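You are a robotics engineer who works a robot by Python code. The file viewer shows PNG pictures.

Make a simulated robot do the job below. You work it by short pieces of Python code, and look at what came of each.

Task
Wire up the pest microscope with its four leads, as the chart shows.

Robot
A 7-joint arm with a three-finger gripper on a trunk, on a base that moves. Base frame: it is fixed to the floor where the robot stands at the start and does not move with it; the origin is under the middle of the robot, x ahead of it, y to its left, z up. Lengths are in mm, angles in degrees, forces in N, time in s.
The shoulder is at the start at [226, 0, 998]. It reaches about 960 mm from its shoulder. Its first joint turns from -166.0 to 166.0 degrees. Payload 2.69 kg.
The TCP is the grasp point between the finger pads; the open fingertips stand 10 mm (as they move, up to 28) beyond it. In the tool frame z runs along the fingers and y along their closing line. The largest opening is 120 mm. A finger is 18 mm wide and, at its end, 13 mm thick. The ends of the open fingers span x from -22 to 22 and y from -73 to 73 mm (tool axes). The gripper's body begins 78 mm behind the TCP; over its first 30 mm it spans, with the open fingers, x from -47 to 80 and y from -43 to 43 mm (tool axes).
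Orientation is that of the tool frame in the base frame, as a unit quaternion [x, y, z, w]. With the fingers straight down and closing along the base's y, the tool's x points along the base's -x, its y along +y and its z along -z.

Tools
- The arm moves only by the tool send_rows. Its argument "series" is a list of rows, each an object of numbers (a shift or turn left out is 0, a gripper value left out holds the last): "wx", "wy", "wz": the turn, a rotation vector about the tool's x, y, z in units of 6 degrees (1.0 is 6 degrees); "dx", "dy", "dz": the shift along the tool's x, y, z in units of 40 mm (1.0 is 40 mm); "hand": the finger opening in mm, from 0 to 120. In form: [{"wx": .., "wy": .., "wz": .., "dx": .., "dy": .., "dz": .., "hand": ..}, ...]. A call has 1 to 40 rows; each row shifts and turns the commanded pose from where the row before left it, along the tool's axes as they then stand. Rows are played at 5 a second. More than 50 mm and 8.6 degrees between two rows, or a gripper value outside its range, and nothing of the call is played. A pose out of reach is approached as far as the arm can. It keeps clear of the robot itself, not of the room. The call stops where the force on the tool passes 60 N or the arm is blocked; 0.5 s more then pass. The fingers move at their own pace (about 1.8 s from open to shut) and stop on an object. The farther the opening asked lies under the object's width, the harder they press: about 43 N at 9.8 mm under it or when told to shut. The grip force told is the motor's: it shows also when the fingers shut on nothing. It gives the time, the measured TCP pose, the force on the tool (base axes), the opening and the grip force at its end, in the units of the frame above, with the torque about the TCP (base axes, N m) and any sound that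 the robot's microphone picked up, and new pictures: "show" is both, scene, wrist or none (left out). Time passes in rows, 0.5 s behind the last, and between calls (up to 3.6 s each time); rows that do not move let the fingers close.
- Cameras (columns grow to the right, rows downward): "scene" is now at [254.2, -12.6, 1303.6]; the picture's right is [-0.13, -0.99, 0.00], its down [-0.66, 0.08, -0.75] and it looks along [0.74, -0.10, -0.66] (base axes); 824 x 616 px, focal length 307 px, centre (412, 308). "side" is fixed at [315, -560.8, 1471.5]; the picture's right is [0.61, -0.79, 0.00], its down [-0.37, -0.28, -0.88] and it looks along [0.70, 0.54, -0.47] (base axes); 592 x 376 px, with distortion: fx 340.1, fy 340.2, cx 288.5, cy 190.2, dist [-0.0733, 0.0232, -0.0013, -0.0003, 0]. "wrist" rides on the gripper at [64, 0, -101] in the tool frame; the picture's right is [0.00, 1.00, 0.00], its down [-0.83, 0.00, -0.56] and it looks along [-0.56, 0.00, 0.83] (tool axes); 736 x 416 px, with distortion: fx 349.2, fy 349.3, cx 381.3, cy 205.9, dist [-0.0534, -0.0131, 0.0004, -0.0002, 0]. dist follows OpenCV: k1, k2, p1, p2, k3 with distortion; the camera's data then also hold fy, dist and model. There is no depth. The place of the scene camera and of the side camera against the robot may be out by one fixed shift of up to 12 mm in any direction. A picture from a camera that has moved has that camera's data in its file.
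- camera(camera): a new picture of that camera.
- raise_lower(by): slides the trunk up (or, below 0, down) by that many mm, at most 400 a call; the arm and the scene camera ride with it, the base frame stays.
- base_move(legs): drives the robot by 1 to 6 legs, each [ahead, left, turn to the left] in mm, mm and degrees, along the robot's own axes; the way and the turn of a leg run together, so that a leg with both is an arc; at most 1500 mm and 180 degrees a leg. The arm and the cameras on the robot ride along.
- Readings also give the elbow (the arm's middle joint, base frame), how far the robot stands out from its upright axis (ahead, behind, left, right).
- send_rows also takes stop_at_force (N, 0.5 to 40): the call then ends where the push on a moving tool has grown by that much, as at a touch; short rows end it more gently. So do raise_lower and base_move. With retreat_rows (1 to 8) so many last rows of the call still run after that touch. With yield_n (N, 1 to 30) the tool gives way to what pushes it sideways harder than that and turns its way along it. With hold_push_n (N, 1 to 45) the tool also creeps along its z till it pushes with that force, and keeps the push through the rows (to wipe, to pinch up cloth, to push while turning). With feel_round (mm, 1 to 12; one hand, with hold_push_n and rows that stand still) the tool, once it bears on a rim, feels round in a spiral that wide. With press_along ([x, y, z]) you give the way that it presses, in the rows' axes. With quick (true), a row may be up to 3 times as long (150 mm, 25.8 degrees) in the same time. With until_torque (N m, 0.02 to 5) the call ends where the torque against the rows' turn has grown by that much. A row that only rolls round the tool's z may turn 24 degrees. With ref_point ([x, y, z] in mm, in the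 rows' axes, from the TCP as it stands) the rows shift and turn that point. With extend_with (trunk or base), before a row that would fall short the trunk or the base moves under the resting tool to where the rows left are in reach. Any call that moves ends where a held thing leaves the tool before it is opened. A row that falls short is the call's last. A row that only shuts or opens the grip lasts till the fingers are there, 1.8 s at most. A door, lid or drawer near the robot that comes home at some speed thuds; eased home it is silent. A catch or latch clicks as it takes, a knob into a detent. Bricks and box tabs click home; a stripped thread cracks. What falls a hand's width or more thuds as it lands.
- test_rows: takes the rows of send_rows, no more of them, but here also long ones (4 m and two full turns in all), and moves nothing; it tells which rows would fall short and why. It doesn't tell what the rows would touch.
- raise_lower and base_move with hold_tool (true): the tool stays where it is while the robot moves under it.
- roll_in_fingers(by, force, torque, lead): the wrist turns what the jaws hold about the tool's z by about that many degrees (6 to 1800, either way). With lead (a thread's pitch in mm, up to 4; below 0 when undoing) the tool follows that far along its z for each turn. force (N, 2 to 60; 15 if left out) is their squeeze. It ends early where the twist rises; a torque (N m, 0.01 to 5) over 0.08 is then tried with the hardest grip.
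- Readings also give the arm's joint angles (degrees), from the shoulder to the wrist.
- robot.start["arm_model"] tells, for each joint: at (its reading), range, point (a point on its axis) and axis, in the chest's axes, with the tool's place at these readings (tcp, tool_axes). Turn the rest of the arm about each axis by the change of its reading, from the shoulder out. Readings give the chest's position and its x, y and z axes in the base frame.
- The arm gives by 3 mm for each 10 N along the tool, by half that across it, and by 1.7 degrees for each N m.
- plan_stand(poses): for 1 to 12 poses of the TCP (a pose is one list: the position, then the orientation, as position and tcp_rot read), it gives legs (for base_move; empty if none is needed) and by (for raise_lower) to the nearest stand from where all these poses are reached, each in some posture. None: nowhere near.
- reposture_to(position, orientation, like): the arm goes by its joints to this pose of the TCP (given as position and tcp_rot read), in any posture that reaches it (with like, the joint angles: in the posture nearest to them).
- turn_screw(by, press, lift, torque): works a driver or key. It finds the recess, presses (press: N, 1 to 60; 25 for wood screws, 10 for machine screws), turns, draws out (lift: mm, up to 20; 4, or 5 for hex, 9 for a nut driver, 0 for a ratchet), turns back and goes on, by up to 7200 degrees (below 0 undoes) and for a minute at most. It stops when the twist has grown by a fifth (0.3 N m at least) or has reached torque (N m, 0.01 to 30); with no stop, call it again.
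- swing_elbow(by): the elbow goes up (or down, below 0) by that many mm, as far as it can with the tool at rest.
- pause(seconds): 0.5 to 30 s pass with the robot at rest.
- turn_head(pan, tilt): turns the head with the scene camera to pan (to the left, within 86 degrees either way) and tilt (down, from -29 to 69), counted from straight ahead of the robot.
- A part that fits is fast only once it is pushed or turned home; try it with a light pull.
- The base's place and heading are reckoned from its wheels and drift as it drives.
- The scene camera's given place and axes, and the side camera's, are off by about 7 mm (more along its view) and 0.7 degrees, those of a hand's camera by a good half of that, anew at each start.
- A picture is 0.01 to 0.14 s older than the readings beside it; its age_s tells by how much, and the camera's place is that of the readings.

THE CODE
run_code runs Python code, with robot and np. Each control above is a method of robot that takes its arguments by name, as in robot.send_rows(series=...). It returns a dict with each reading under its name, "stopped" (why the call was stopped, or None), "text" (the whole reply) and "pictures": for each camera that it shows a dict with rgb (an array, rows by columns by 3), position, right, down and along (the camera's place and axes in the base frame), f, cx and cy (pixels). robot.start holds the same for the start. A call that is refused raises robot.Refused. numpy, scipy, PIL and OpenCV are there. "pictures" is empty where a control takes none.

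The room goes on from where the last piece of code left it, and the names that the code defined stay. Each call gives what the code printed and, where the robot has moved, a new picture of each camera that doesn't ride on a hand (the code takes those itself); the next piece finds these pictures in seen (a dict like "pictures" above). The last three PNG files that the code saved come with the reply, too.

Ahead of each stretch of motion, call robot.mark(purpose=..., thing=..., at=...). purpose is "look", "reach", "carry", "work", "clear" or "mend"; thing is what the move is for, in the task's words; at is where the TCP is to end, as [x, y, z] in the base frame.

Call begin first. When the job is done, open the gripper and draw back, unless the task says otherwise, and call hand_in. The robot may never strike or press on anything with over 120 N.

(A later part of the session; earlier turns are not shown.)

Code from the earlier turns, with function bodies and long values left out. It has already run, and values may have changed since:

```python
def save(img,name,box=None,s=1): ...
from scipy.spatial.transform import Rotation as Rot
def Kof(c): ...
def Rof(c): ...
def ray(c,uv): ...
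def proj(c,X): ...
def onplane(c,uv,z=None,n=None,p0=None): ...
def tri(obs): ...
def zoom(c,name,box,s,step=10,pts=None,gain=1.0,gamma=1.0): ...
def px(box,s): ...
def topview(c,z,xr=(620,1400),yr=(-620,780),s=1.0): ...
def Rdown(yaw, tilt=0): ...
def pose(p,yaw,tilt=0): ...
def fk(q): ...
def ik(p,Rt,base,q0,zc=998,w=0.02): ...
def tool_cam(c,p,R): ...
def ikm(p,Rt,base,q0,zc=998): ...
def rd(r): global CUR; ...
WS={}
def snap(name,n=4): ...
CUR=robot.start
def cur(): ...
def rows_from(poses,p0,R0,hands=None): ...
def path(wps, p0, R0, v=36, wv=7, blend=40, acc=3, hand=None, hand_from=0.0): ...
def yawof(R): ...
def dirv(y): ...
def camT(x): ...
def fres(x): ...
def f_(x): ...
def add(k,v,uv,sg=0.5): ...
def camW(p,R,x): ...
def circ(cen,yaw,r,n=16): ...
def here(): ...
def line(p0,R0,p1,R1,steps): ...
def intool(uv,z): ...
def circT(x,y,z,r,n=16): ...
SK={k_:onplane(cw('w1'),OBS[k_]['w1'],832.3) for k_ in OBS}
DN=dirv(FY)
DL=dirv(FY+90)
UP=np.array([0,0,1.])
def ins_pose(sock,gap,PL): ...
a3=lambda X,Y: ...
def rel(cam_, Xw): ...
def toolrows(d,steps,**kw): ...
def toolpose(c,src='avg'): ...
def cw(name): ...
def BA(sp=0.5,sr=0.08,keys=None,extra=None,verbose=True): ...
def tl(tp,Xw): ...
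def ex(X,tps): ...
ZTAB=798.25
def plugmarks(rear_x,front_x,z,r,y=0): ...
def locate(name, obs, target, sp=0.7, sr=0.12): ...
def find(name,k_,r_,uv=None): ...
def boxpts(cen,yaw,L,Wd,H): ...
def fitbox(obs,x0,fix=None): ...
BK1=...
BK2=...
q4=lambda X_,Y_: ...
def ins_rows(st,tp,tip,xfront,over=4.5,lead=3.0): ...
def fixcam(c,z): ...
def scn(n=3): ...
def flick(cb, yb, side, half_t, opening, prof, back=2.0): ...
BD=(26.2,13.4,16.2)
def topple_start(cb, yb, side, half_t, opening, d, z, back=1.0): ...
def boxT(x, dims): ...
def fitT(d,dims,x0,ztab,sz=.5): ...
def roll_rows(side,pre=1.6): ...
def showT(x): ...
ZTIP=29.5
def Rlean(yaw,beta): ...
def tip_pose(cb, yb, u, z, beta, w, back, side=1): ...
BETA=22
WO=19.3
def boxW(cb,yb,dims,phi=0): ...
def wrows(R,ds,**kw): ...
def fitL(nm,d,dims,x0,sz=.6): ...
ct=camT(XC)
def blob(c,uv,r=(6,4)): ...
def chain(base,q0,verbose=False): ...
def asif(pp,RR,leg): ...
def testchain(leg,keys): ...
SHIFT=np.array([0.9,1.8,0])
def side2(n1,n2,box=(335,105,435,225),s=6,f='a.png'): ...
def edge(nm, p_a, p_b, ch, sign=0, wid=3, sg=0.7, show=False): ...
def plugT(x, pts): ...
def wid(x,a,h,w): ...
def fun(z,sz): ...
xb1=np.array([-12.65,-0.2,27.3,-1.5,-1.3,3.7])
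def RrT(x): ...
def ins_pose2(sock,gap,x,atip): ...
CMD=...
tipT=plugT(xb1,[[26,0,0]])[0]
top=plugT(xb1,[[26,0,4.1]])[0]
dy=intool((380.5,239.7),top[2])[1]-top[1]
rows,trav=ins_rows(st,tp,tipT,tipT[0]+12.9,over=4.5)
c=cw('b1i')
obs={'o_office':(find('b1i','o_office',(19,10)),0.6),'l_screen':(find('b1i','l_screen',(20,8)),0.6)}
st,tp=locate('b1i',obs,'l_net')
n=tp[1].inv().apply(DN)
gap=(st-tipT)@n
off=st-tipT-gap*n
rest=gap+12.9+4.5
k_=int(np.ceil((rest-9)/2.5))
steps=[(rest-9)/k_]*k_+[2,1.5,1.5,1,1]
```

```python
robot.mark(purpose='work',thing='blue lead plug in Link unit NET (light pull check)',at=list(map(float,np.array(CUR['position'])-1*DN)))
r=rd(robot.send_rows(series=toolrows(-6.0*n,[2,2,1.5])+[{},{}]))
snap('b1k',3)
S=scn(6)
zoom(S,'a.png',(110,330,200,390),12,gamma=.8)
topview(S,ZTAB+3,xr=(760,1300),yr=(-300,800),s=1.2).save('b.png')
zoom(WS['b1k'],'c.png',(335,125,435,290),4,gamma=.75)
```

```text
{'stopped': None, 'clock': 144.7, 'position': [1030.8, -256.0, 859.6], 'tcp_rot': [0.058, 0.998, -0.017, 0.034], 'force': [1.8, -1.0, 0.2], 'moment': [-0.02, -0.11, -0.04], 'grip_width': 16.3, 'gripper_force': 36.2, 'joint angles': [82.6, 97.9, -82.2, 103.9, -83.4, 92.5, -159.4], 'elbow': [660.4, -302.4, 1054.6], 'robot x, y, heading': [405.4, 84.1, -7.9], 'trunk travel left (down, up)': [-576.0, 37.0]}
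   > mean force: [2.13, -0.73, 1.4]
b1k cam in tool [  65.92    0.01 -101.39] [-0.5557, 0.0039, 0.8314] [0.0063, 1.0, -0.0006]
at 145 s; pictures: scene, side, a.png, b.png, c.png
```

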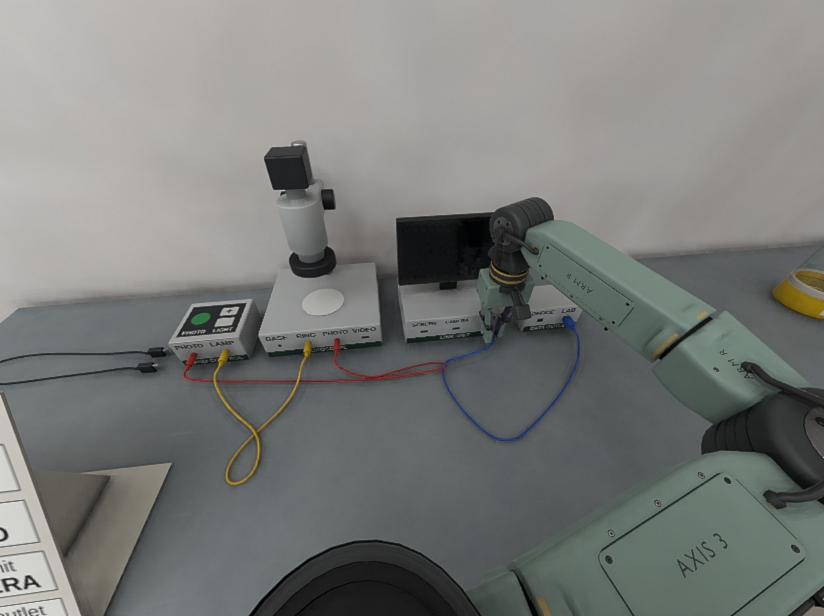

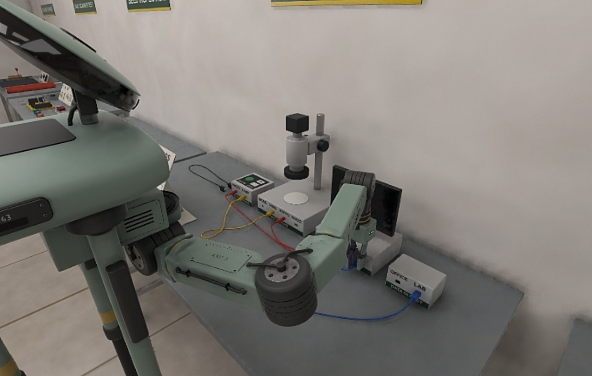

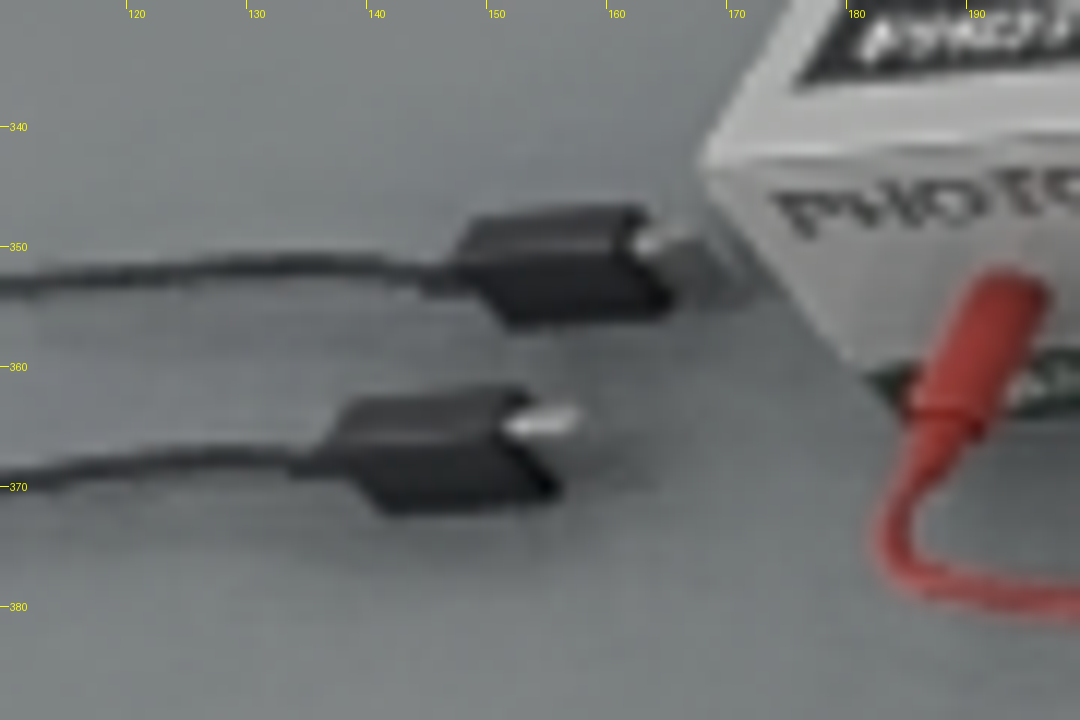

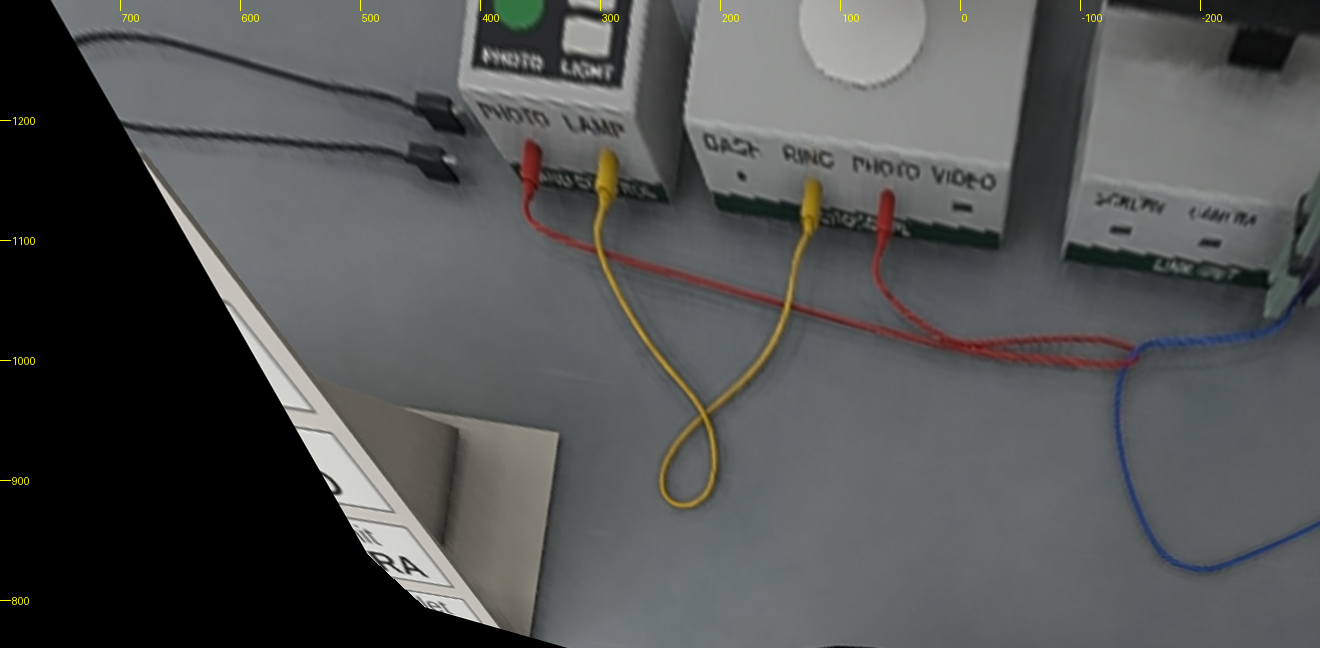

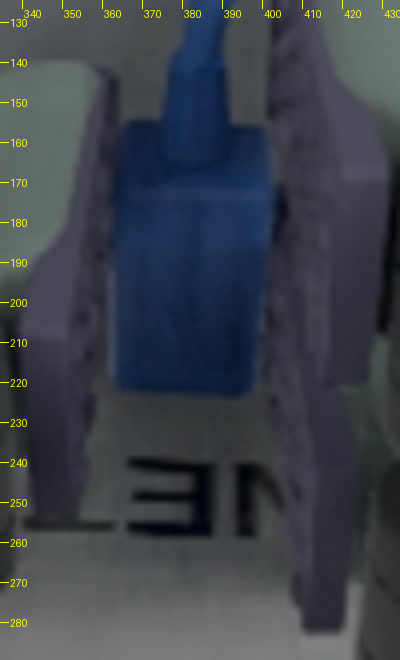

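```python
KD=(26.5,10.3,20.0);print(BK1,BK2)
q=px((110,330),12)
k1=fitbox([(S,dict(rlt=q(347,400),flt=q(527,382),rrt=q(322,453),frt=q(500,436),rrb=q(380,518),frb=q(553,505)))],[1155,432,-98],fix=KD)
k2_=fitbox([(S,dict(rlt=q(472,217),flt=q(643,203),rrt=q(452,265),frt=q(615,250),rrb=q(505,332),frb=q(668,318)))],[1195,425,-98],fix=KD)
cb=np.array([BK1[0],BK1[1],0])+SHIFT;yb=-98.4;WK=23.0
pre,Rl=tip_pose(cb,yb,u=0.5,z=31,beta=BETA,w=WK,back=10.6);print(pre)
p0=np.array(CUR['position']);R0=Rot.from_quat(CUR['tcp_rot'])
wps=[(p0-8*DN+30*UP,R0),(np.array([1005,-200,935]),Rdown(-15)),(np.array([1035,170,940]),Rlean(-62,4)),(pre+np.array([-12,-20,65]),Rlean(yb,20)),(pre,Rl)]
rows,poses=path(wps,p0,R0,v=44,wv=7.5,blend=[12,40,120,35],hand=WK-.2,hand_from=0.3)
t=robot.test_rows(series=rows);print(len(rows),t['text'])
def segd(a,b,c,d):
    A=a+np.linspace(0,1,30)[:,None]*(b-a);C=c+np.linspace(0,1,30)[:,None]*(d-c);return np.linalg.norm(A[:,None]-C[None],axis=2).min()
ch0=np.array([902,355,1065.]);ch1=ch0+430*DL;ch2=np.array([800,360,800.])
def clear(poses,every=2):
    q=np.array(CUR['joint angles'],float);base=CUR['robot x, y, heading']
    Rb=Rot.from_euler('z',base[2],degrees=True).as_matrix();c0=np.array([base[0],base[1],0])+Rb@np.array([127,0,998])
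    for pp,RR in poses[::every]+[poses[-1]]:
        q,e,el,m=ikm(pp,RR,base,q);pts=[Rb@v+c0 for v in fk(q)[2]];wr=pts[5];cam=pp+RR.apply([95,0,-115])
        dch=min(segd(a,b,c,d) for a,b in((el,wr),(wr,pp),(pts[1],el)) for c,d in((ch0,ch1),(ch0,ch2)))
        dcam=min(segd(cam,cam,c,d) for c,d in((ch0,ch1),(ch0,ch2)))
        dmi=min(segd(a,b,np.array([1190,100,900.]),np.array([1190,100,1156.])) for a,b in((el,wr),(wr,pp)))
        print(np.round(pp),round(yawof(RR)),np.round(q),'el',np.round(el),'wr',np.round(wr),'chart',round(dch),round(dcam),'mic',round(dmi))
clear(poses)
```

```text
[1154.86  430.3   -98.36   26.09   10.24   19.85] [1194.29  423.66  -99.04   26.79   10.33   19.85]
box [1156.11  431.86  -97.62] maxres 0.6
box [1196.67  426.16  -97.98] maxres 0.5
[1136.33  445.69  853.14]
22 every row is in reach
[1028. -256.  870.] -7 [  83.   98.  -81.  104.  -83.   94. -159.] el [ 659. -303. 1054.] wr [1013. -247. 1105.] chart 382 599 mic 389
[1015. -229.  911.] -11 [  83.  103.  -78.  106.  -75.   96. -153.] el [ 657. -296. 1089.] wr [1006. -224. 1146.] chart 382 566 mic 373
[1009. -155.  936.] -21 [  80.  106.  -74.  111.  -69.   98. -132.] el [ 676. -288. 1108.] wr [1007. -157. 1171.] chart 382 478 mic 313
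[1016.  -70.  937.] -32 [  72.  106.  -72.  117.  -67.   97. -108.] el [ 721. -280. 1107.] wr [1011.  -74. 1172.] chart 382 378 mic 243
[1023.   16.  938.] -42 [ 62. 105. -70. 119. -67.  96. -83.] el [ 782. -258. 1105.] wr [1015.   10. 1173.] chart 361 282 mic 187
[1031.  102.  939.] -54 [ 49. 105. -71. 118. -69.  96. -60.] el [ 848. -216. 1104.] wr [1019.   95. 1174.] chart 285 193 mic 159
[1046.  186.  936.] -65 [ 35. 105. -73. 114. -73.  96. -40.] el [ 907. -156. 1102.] wr [1026.  179. 1171.] chart 218 129 mic 168
[1070.  269.  931.] -76 [ 21. 105. -76. 108. -81.  96. -23.] el [ 950.  -83. 1099.] wr [1028.  264. 1163.] chart 168 125 mic 194
[1098.  350.  925.] -88 [  7. 105. -80.  98. -89.  96.  -9.] el [ 974.   -1. 1098.] wr [1036.  352. 1152.] chart 151 150 mic 196
[1123.  421.  910.] -98 [ -6. 105. -86.  86. -96.  96.   2.] el [ 979.   79. 1092.] wr [1043.  433. 1131.] chart 136 177 mic 204
[1134.  443.  863.] -98 [ -10.  101.  -90.   83. -101.   92.    3.] el [ 982.  100. 1068.] wr [1048.  455. 1082.] chart 126 200 mic 204
[1136.  446.  853.] -98 [ -10.  100.  -91.   83. -101.   92.    3.] el [ 983.  103. 1063.] wr [1049.  459. 1071.] chart 126 205 mic 205
at 145 s; pictures: scene, side
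```

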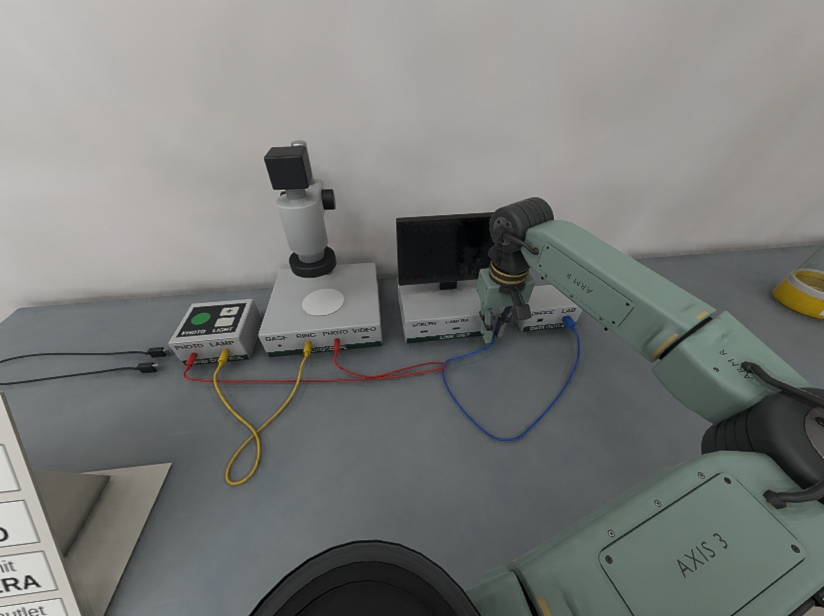

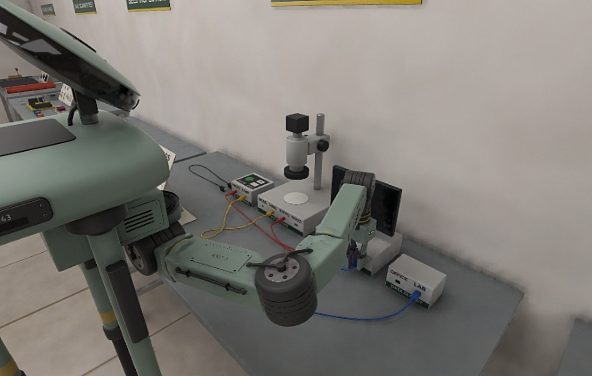

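```python
WK=22.2
cb=np.array([1155.9,432.0,0]);yb=-98.1
pre,Rl=tip_pose(cb,yb,u=0.5,z=30,beta=BETA,w=WK,back=10.6)
p1=p0-3*DN+26*UP
robot.mark(purpose='clear',thing='blue lead plug in Link unit NET',at=list(map(float,p1)))
r=rd(robot.send_rows(series=[dict(hand=22.2)]+rows_from(line(p0,R0,p1,R0,[1,2]),p0,R0)))
wps=[(p1+np.array([-20,40,46]),Rdown(-15)),(np.array([1035,170,940]),Rlean(-62,4)),(pre+np.array([-12,-20,65]),Rlean(yb,20)),(pre,Rl)]
rows,poses=path(wps,p1,R0,v=44,wv=7.5,blend=[35,120,35])
t=robot.test_rows(series=rows);print(len(rows),t['text'])
if r['stopped'] is None and 'every row' in t['text']:
    robot.mark(purpose='reach',thing='first plug of the black lead',at=list(map(float,pre)))
    r=rd(robot.send_rows(series=rows));CMD=(pre,Rl)
    snap('k1a',8);c=cw('k1a');B=boxW(cb[:2],yb,KD)
    zoom(c,'a.png',(335,95,435,225),8,pts=[proj(c,v) for v in B.values()],gamma=0.6)
    save(c['rgb'],'b.png',s=1.5)
```

```text
{'stopped': None, 'clock': 146.0, 'position': [1026.1, -256.1, 883.8], 'tcp_rot': [0.057, 0.998, -0.015, 0.029], 'force': [0.0, -1.1, -0.1], 'moment': [0.03, -0.04, -0.02], 'grip_width': 22.1, 'gripper_force': 0.0, 'joint angles': [82.8, 99.7, -80.1, 103.2, -81.0, 94.6, -159.7], 'elbow': [657.2, -299.8, 1066.7], 'robot x, y, heading': [405.3, 84.2, -7.9], 'trunk travel left (down, up)': [-576.0, 37.0]}
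22 every row is in reach
{'stopped': None, 'clock': 150.8, 'position': [1135.4, 444.2, 853.4], 'tcp_rot': [0.743, 0.643, 0.122, 0.142], 'force': [-0.9, -0.4, -0.6], 'moment': [0.02, 0.05, 0.02], 'grip_width': 22.1, 'gripper_force': 0.0, 'joint angles': [-10.4, 105.8, -97.3, 82.7, -94.9, 86.1, 3.3], 'elbow': [975.2, 103.6, 1093.3], 'robot x, y, heading': [405.3, 84.2, -7.9], 'trunk travel left (down, up)': [-576.0, 37.0]}
k1a cam in tool [  65.21   -2.26 -102.82] [-0.557, 0.0025, 0.8306] [0.006, 1.0, 0.0011]
at 151 s; pictures: scene, side, a.png, b.png
```

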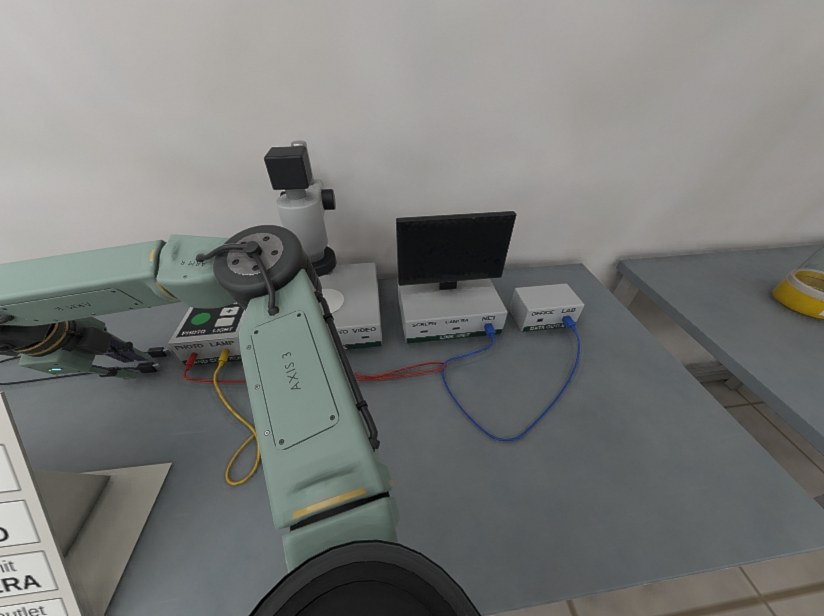

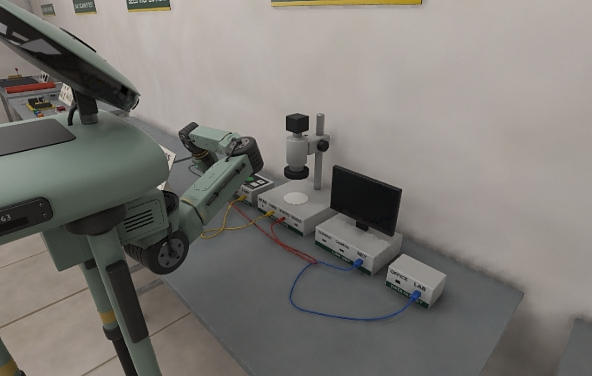

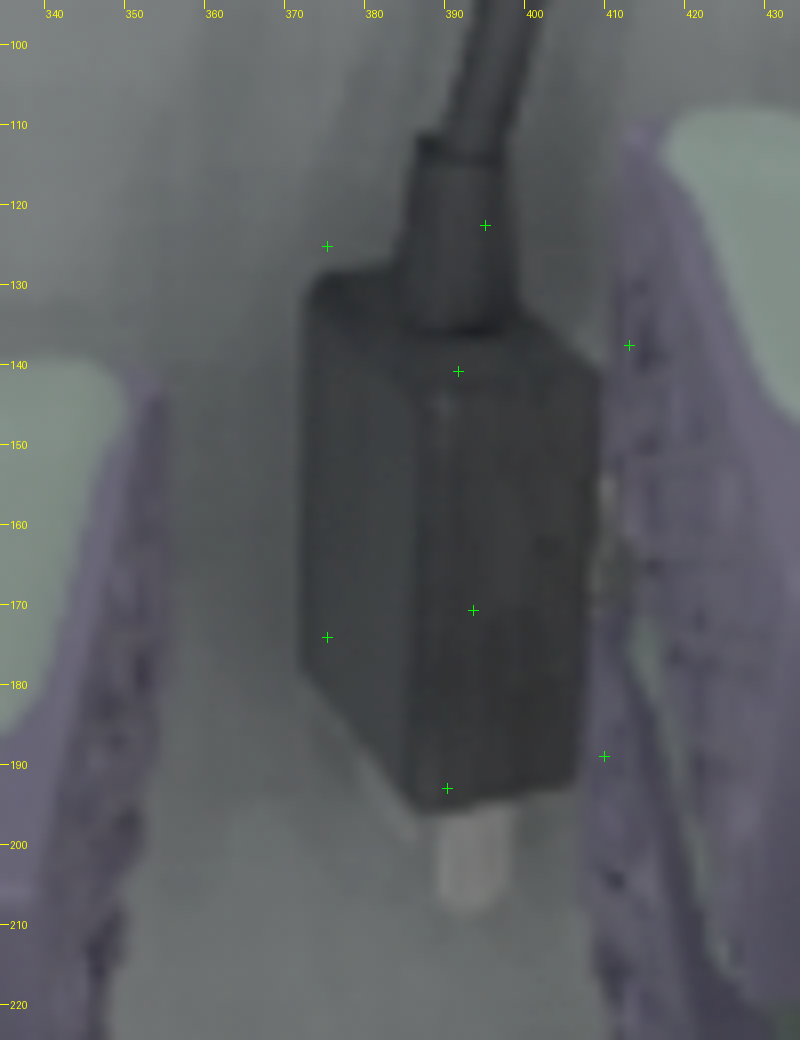

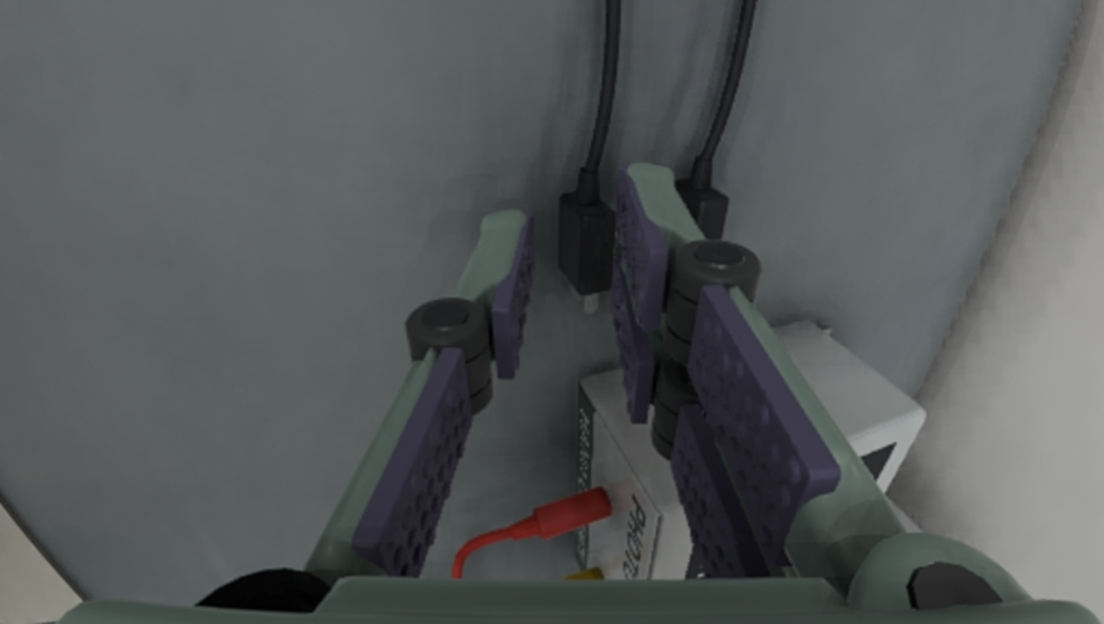

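```python
q=px((335,95),8)
d=dict(rrb=q(302,276),rrt=q(425,408),rlt=q(608,376),flt=q(581,790),frt=q(413,822),frb=q(297,675))
xe=fitbox([(c,d)],[1155,432,-98],fix=KD);xf=fitbox([(c,d)],[1155,432,-98,26,10,20])
pm,Rm=toolpose(WS['k1a']);print(pm,CMD[0],yawof(Rm),np.degrees((CMD[1].inv()*Rm).as_rotvec()))
tipP=pm+Rm.apply([0,WK/2,ZTIP]);cbn=np.r_[xe[:2],0]
print('tip u',(tipP-cbn)@dirv(xe[2]+90),'back',-(tipP-cbn)@dirv(xe[2]),'z',tipP[2]-(828.6-ZTIP))
B=boxW(xe[:2],xe[2],KD)
zoom(c,'a.png',(355,105,425,220),10,pts=[proj(c,v) for v in B.values()],gamma=0.55)
# the far plug, seen past the finger
zoom(c,'b.png',(435,85,505,175),10,pts=[proj(c,v) for v in boxW(np.array(BK2[:2])+(xe[:2]-BK1[:2]),-98.5,KD).values()],gamma=0.55)
```

```text
box [1153.89  430.41  -98.69] maxres 1.0
box [1154.13  430.15  -98.71   26.95   11.06   19.56] maxres 0.5
[1133.93  444.31  853.84] [1136.76  445.43  852.29] -98.25417114598541 [ 0.48 -0.17  0.1 ]
tip u -0.6810126793703134 back 10.831887805874066 z 31.37125976403354
at 151 s; pictures: a.png, b.png
```

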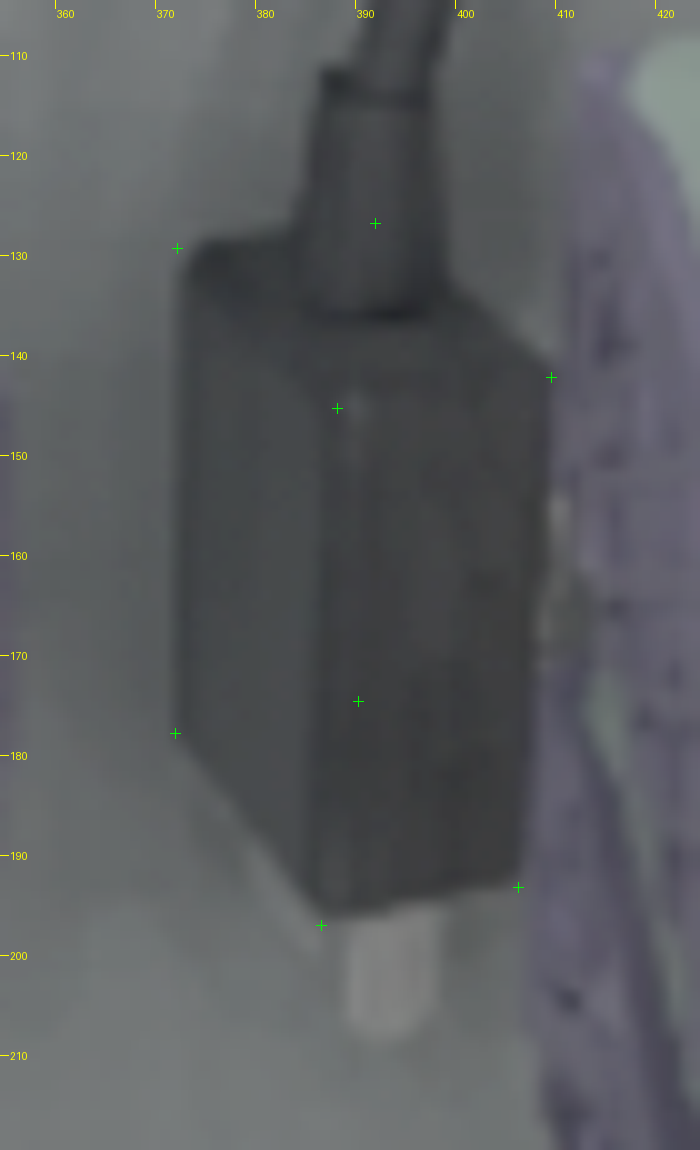

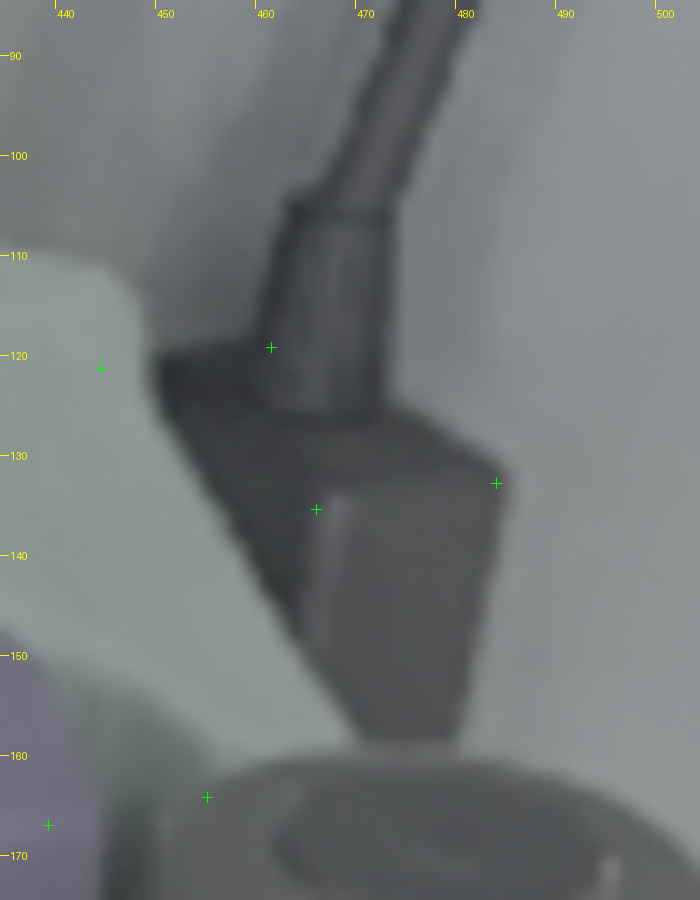

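```python
KD=(26.8,10.8,19.8)
xe=fitbox([(c,d)],[1155,432,-98],fix=KD);cb=np.r_[xe[:2],0];yb=-98.6;lat=dirv(yb+90)
g,Rl2=tip_pose(cb,yb,u=0.8,z=23.0,beta=BETA,w=WK,back=10.6)
p0=pm+0.4*(CMD[0]-pm)
rows=rows_from(line(p0,Rl,g,Rl2,[1.3,1]),p0,Rl);print(g-p0)
robot.mark(purpose='reach',thing='first plug of the black lead',at=[float(g[0]),float(g[1]),float(g[2]-3)])
r=rd(robot.send_rows(series=rows,stop_at_force=4));CMD=(CMD[0]+g-p0,Rl2);Rl=Rl2
snap('k1b',8);c=cw('k1b');B=boxW(cb[:2],yb,KD)
zoom(c,'a.png',(355,115,425,225),10,pts=[proj(c,v) for v in B.values()],gamma=0.55)
```

```text
box [1154.02  430.28  -98.68] maxres 0.6
[ 0.23 -0.92 -7.93]
{'stopped': None, 'clock': 151.6, 'position': [1136.4, 442.7, 844.9], 'tcp_rot': [0.745, 0.64, 0.122, 0.142], 'force': [-0.3, 0.0, -0.6], 'moment': [0.02, -0.02, 0.01], 'grip_width': 22.1, 'gripper_force': 0.0, 'joint angles': [-10.4, 105.2, -97.9, 82.9, -95.4, 85.6, 4.0], 'elbow': [977.9, 105.4, 1089.1], 'robot x, y, heading': [405.3, 84.2, -7.9], 'trunk travel left (down, up)': [-576.0, 37.0]}
k1b cam in tool [  65.9    -2.03 -102.21] [-0.5582, 0.0023, 0.8297] [0.0041, 0.9999, -0.0001]
at 152 s; pictures: scene, side, a.png
```

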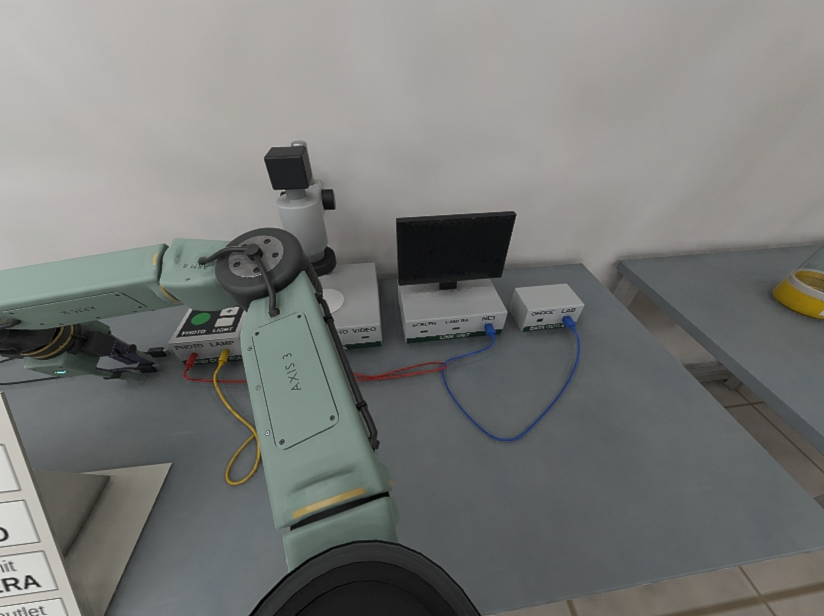

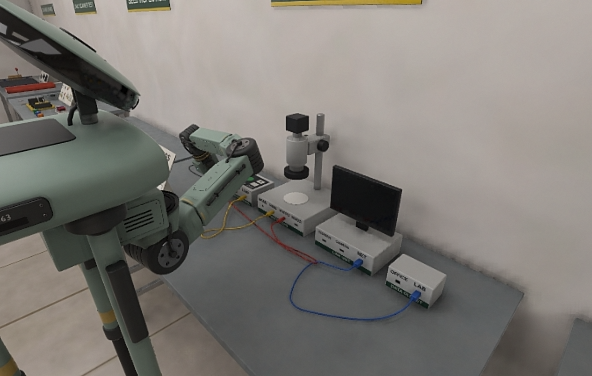

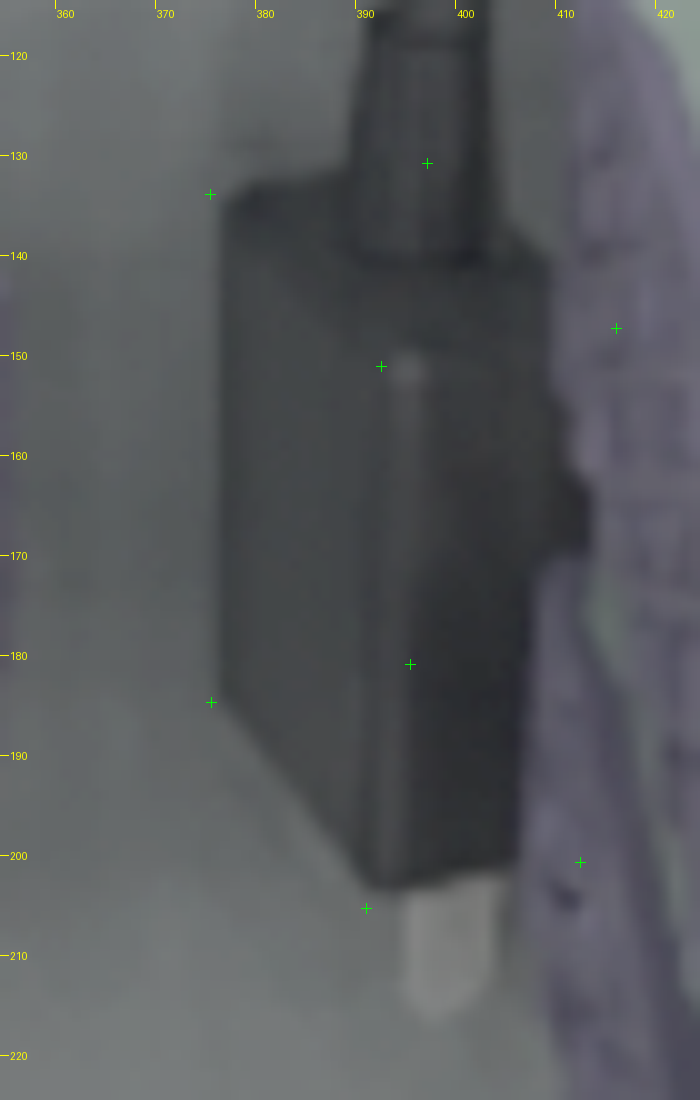

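```python
q=px((355,115),10)
d2=dict(rrb=q(217,188),frb=q(213,698),frt=q(372,900),rrt=q(388,360))
xe=fitbox([(c,d2)],[1155,432,-98],fix=KD)
pm,Rm=toolpose(WS['k1b']);tipP=pm+Rm.apply([0,WK/2,ZTIP]);cbn=np.r_[xe[:2],0]
print(pm,CMD[0],'tip u',(tipP-cbn)@lat,'back',-(tipP-cbn)@dirv(yb),'z',tipP[2]-(828.6-ZTIP))
# same measure for the blue plugs just before their touch
for nm,dd_,dims in (('b1b',dict(rrb=(378.6,147.8),frb=(377.2,199.8),frt=(390,215),rrt=(391.3,162.5)),BD),('b2_u1',dict(rrb=(377.3,142.8),frb=(375.7,195),frt=(389,210.3),rrt=(390,157)),BD)):
    x_=fitbox([(cw(nm),dd_)],[WS[nm]['tcp'][0]+15,WS[nm]['tcp'][1],yawof(toolpose(WS[nm])[1])],fix=dims)
    p_,R_=toolpose(WS[nm]);t_=p_+R_.apply([0,WO/2,ZTIP]);print(nm,'u',(t_-np.r_[x_[:2],0])@dirv(x_[2]+90),'z',t_[2]-(828.6-ZTIP))
```

```text
box [1154.3   430.51  -98.79] maxres 0.2
[1135.17  443.05  845.14] [1136.99  444.51  844.36] tip u 0.3688161958693392 back 9.470234765277063 z 22.686279434729386
box [ 943.62 -161.15  -68.55] maxres 2.0
b1b u -0.3459392541029925 z 14.831281032102652
box [ 927.81 -258.36  -40.62] maxres 1.7
b2_u1 u 0.21731654168965367 z 15.08506207772109
at 152 s; pictures: none, as the robot has not moved
```

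```python
cb=cbn;fw=dirv(yb)
rows=wrows(Rl,[0.7*lat-1.6*fw-1.5*UP]+[-k*UP for k in(1.2,1,1,1,1,1,1)])
r=rd(robot.send_rows(series=rows,stop_at_force=3))
snap('k1c',8);c=cw('k1c');B=boxW(cb[:2],yb,KD)
zoom(c,'a.png',(355,115,425,225),10,pts=[proj(c,v) for v in B.values()],gamma=0.55)
```

```text
{'stopped': "stopped in row 4: the force on the tool changed by as much as was asked; the commanded pose now lies on the row's line, as far along as the tool got", 'clock': 153.0, 'position': [1135.4, 444.8, 841.7], 'tcp_rot': [0.745, 0.64, 0.122, 0.142], 'force': [-0.3, -0.1, -0.2], 'moment': [-0.03, -0.03, 0.02], 'grip_width': 22.1, 'gripper_force': 0.4, 'joint angles': [-10.7, 105.0, -98.1, 82.7, -95.6, 85.5, 4.1], 'elbow': [972.6, 105.6, 1088.2], 'robot x, y, heading': [405.3, 84.1, -7.9], 'trunk travel left (down, up)': [-577.0, 37.0]}
   > stopped in row 4: the force on the tool changed by as much as was asked; the commanded pose now lies on the row's line, as far along as the tool got
k1c cam in tool [  66.02   -1.44 -101.55] [-0.5587, 0.0034, 0.8294] [0.0049, 1.0, -0.0008]
at 153 s; pictures: scene, side, a.png
```

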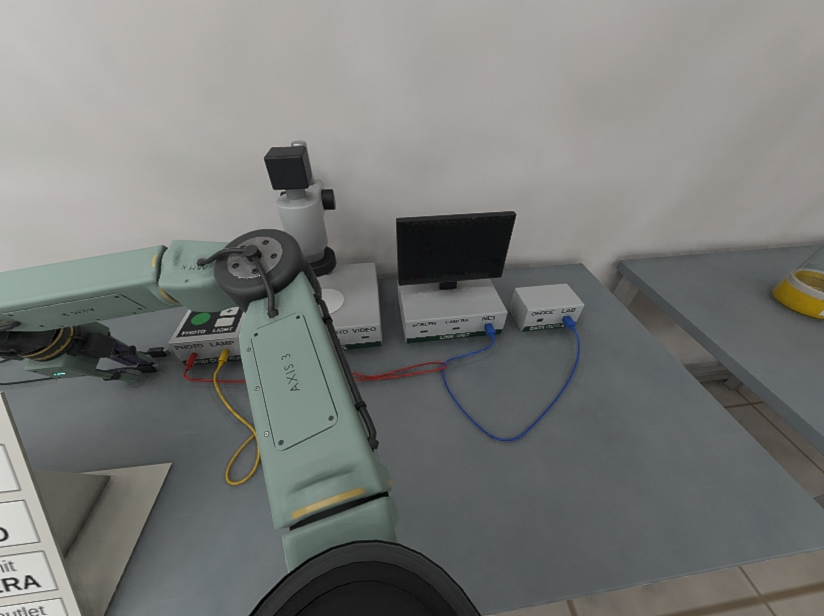

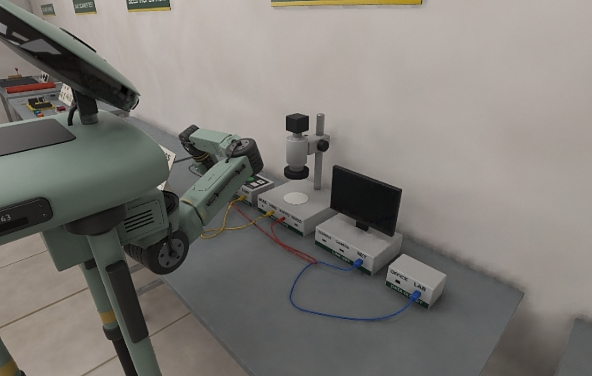

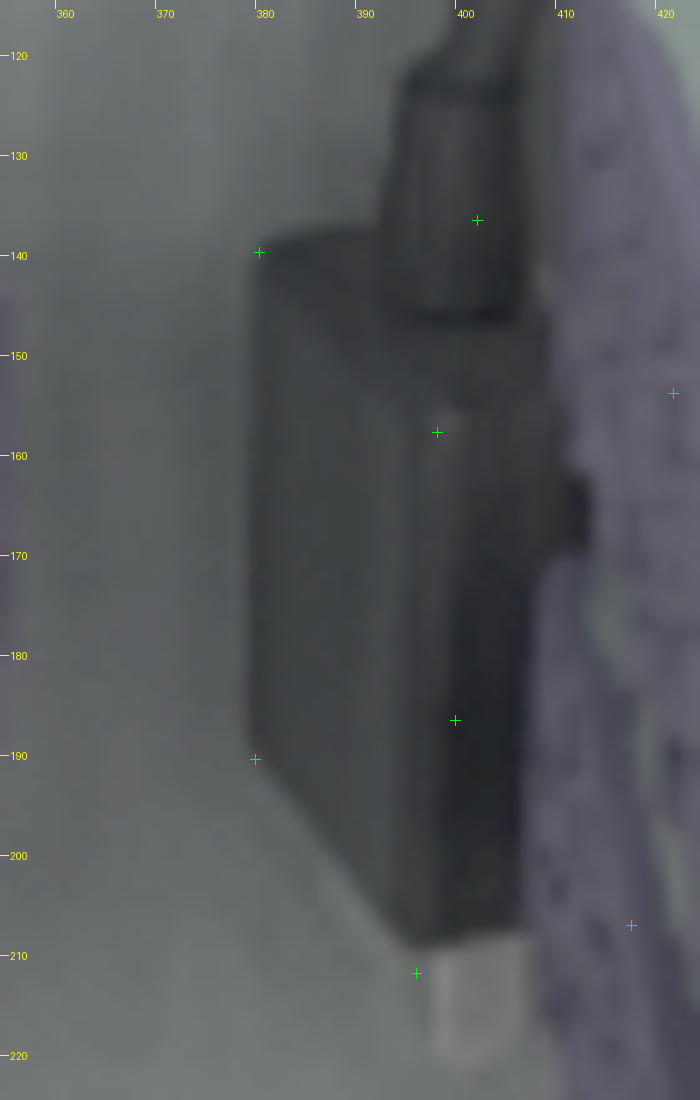

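```python
d3=dict(rrb=q(249,242),frb=q(246,752),frt=q(400,958),rrt=q(418,420))
xe=fitbox([(c,d3)],[1155,432,-98],fix=KD)
pm,Rm=toolpose(WS['k1c']);tipP=pm+Rm.apply([0,WK/2,ZTIP]);cbn=np.r_[xe[:2],0]
print(pm,'tip u',(tipP-cbn)@lat,'back',-(tipP-cbn)@dirv(yb),'z',tipP[2]-(828.6-ZTIP))
xk=fitL('k1c',d3,KD,[-11,6,37,0,22])
```

```text
box [1153.72  431.33  -98.47] maxres 0.5
[1134.61  445.11  841.79] tip u 0.21805804120867978 back 10.690532136349097 z 19.33844609687071
[-10.7    7.17  38.98   0.2   20.69] 0.5
{'lt': [15.7, 31.6], 'rt': [5.6, 27.8], 'lb': [8.7, 50.2], 'rb': [-1.4, 46.3]}
at 153 s; pictures: none, as the robot has not moved
```

```python
ROLL=[(0,2),(2.4,0),(3.4,0),(3.2,0),(2.4,.4),(1.8,.7),(1.4,1.0),(1.1,1.1),(.9,1.0)]
pc=np.array(CUR['position'])
robot.mark(purpose='work',thing='first plug of the black lead (roll it flat between the fingers)',at=list(map(float,pc+17*lat-6*UP)))
r=rd(robot.send_rows(series=wrows(Rl,[a*lat-b*UP for a,b in ROLL]),stop_at_force=25))
snap('k1d',8);zoom(WS['k1d'],'a.png',(340,120,430,240),9,gamma=0.55)
```

```text
{'stopped': None, 'clock': 155.0, 'position': [1151.1, 443.5, 837.7], 'tcp_rot': [0.744, 0.641, 0.122, 0.143], 'force': [-1.6, -0.1, 3.4], 'moment': [-0.03, 0.06, -0.01], 'grip_width': 22.1, 'gripper_force': 0.7, 'joint angles': [-11.0, 104.3, -98.6, 79.9, -96.0, 84.6, 1.8], 'elbow': [976.6, 106.4, 1082.7], 'robot x, y, heading': [405.3, 84.2, -7.9], 'trunk travel left (down, up)': [-577.0, 37.0]}
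k1d cam in tool [  64.68   -1.92 -100.64] [-0.5577, -0.0002, 0.83] [0.0014, 0.9999, 0.0014]
at 155 s; pictures: scene, side, a.png
```

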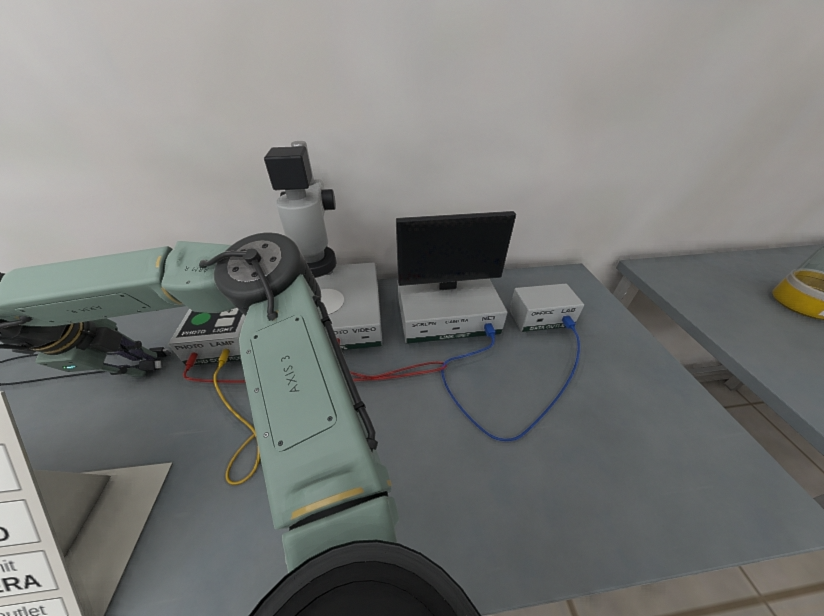

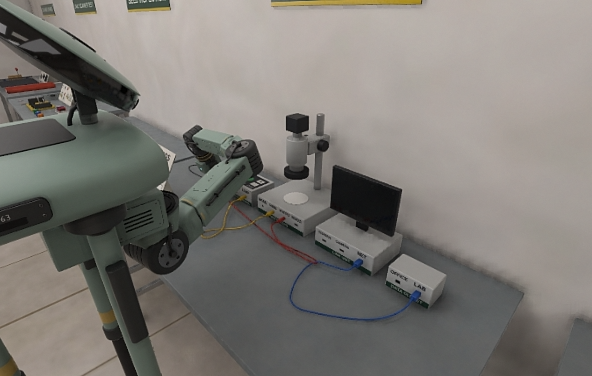

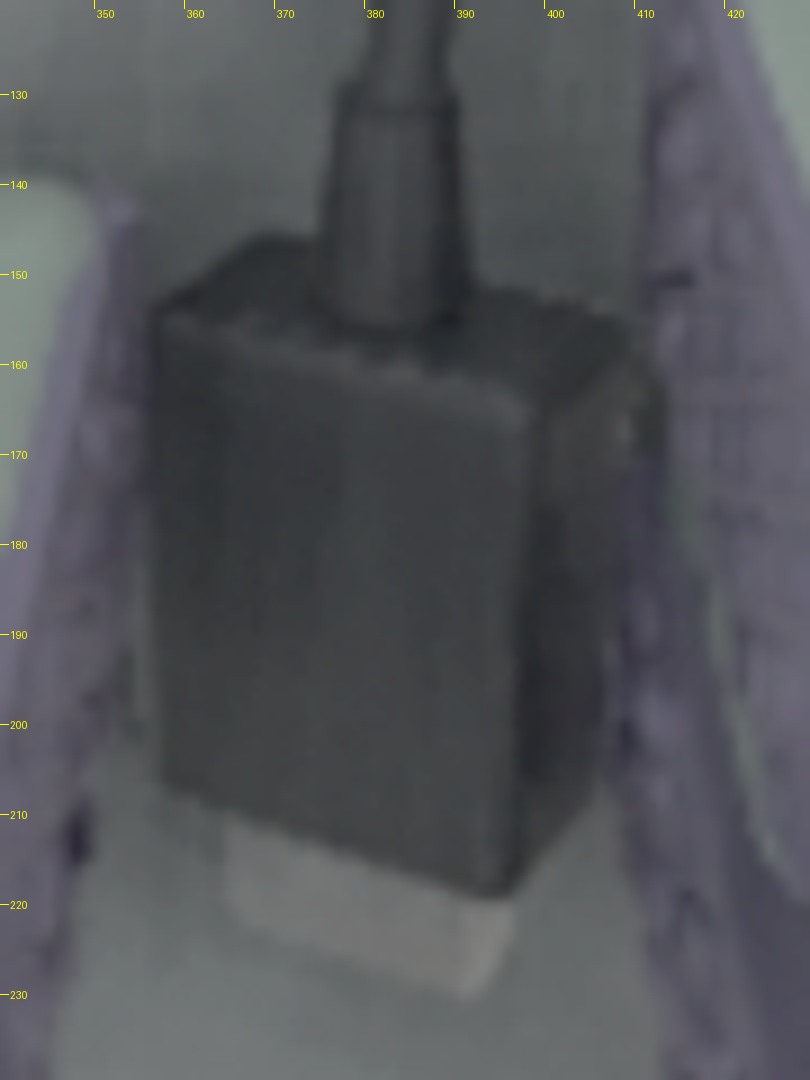

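```python
q=px((340,120),9)
d4=dict(rrb=q(148,308),frb=q(160,792),frt=q(507,912),rrt=q(530,415),rlt=q(634,325),flt=q(595,797),rlb=q(260,226))
xk=fitL('k1d',d4,KD,[-11,0,32,0,62])
xk2=fitL('k1d',d4,KD,[-11,0,32,0,62],sz=100)
B=boxT(xk,KD);zoom(WS['k1d'],'a.png',(340,120,430,240),9,gamma=0.55,pts=[proj(ct,v) for v in B.values()])
pm,Rm=toolpose(WS['k1d']);print(pm,[(pm+Rm.apply(v))[2]-ZTAB for v in ([0,11.05,29],[0,-11.05,29],[0,-24,29])])
print({n_:np.round([(pm+Rm.apply(v)-cbn)@lat,(pm+Rm.apply(v))[2]-ZTAB],1).tolist() for n_,v in B.items()})
```

```text
[-10.99  -0.05  30.19  -0.68  61.36] 0.7
{'lt': [11.2, 30.2], 'rt': [6.0, 20.7], 'lb': [-6.1, 39.7], 'rb': [-11.3, 30.2]}
[-11.67  -0.04  31.45  -0.76  61.52] 0.5
{'lt': [11.2, 31.5], 'rt': [6.1, 22.0], 'lb': [-6.2, 40.9], 'rb': [-11.3, 31.4]}
[1149.98  443.24  837.16] [np.float64(16.014937310582468), np.float64(7.877794098016352), np.float64(3.109649093367807)]
{'flt': [15.9, 15.0], 'frt': [7.6, 21.9], 'rlt': [16.2, 15.0], 'rrt': [7.9, 21.9], 'flb': [3.2, -0.3], 'frb': [-5.1, 6.7], 'rlb': [3.6, -0.2], 'rrb': [-4.7, 6.7]}
at 155 s; pictures: a.png
```

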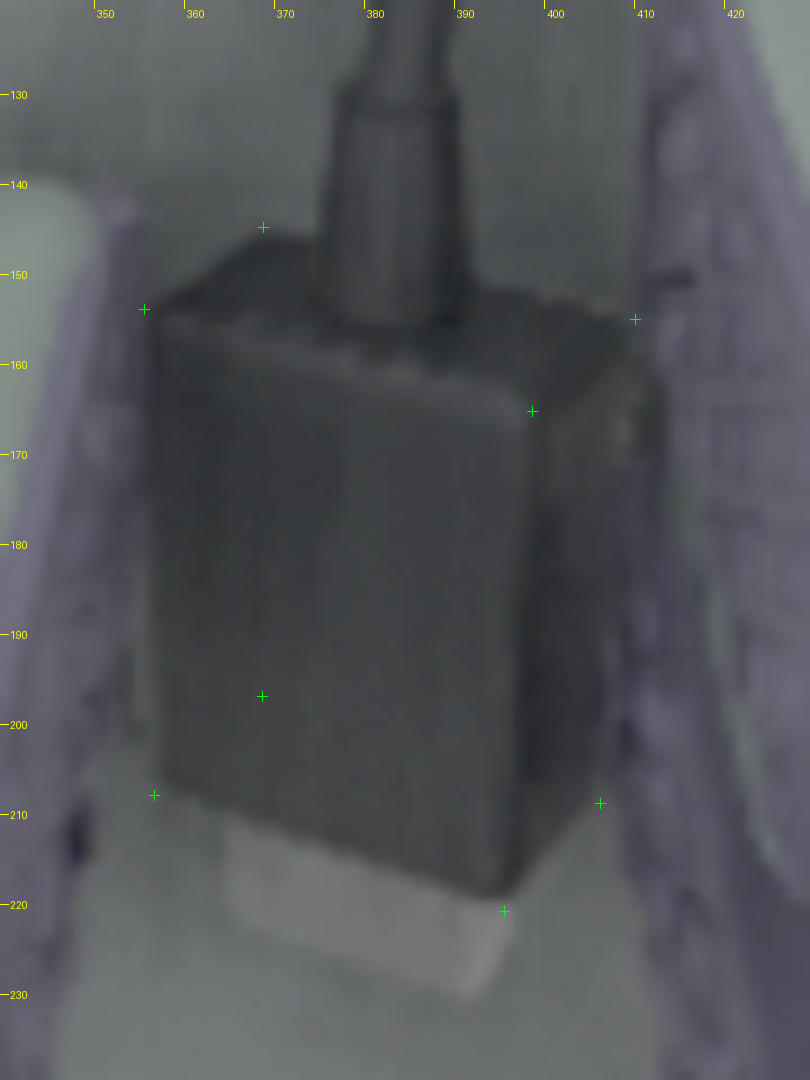

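```python
pc=np.array(CUR['position'])
robot.mark(purpose='work',thing='first plug of the black lead (roll it flat between the fingers)',at=list(map(float,pc-1*lat-3.5*UP)))
r=rd(robot.send_rows(series=wrows(Rl,[-1.0*lat-.8*UP,-.5*lat-1.1*UP,-1.0*UP,-.9*UP]),stop_at_force=20))
snap('k1e',8);zoom(WS['k1e'],'a.png',(340,120,430,240),9,gamma=0.55)
```

```text
{'stopped': None, 'clock': 156.2, 'position': [1151.2, 443.5, 838.1], 'tcp_rot': [0.745, 0.639, 0.125, 0.144], 'force': [2.0, 0.6, 11.1], 'moment': [-0.05, -0.21, 0.04], 'grip_width': 22.6, 'gripper_force': 2.2, 'joint angles': [-10.9, 104.2, -98.8, 80.4, -96.4, 84.5, 2.2], 'elbow': [977.9, 108.4, 1083.4], 'robot x, y, heading': [405.3, 84.2, -7.9], 'trunk travel left (down, up)': [-577.0, 37.0]}
k1e cam in tool [  64.43   -2.81 -100.74] [-0.5566, 0.0035, 0.8307] [0.0073, 0.9999, 0.0005]
at 156 s; pictures: scene, side, a.png
```

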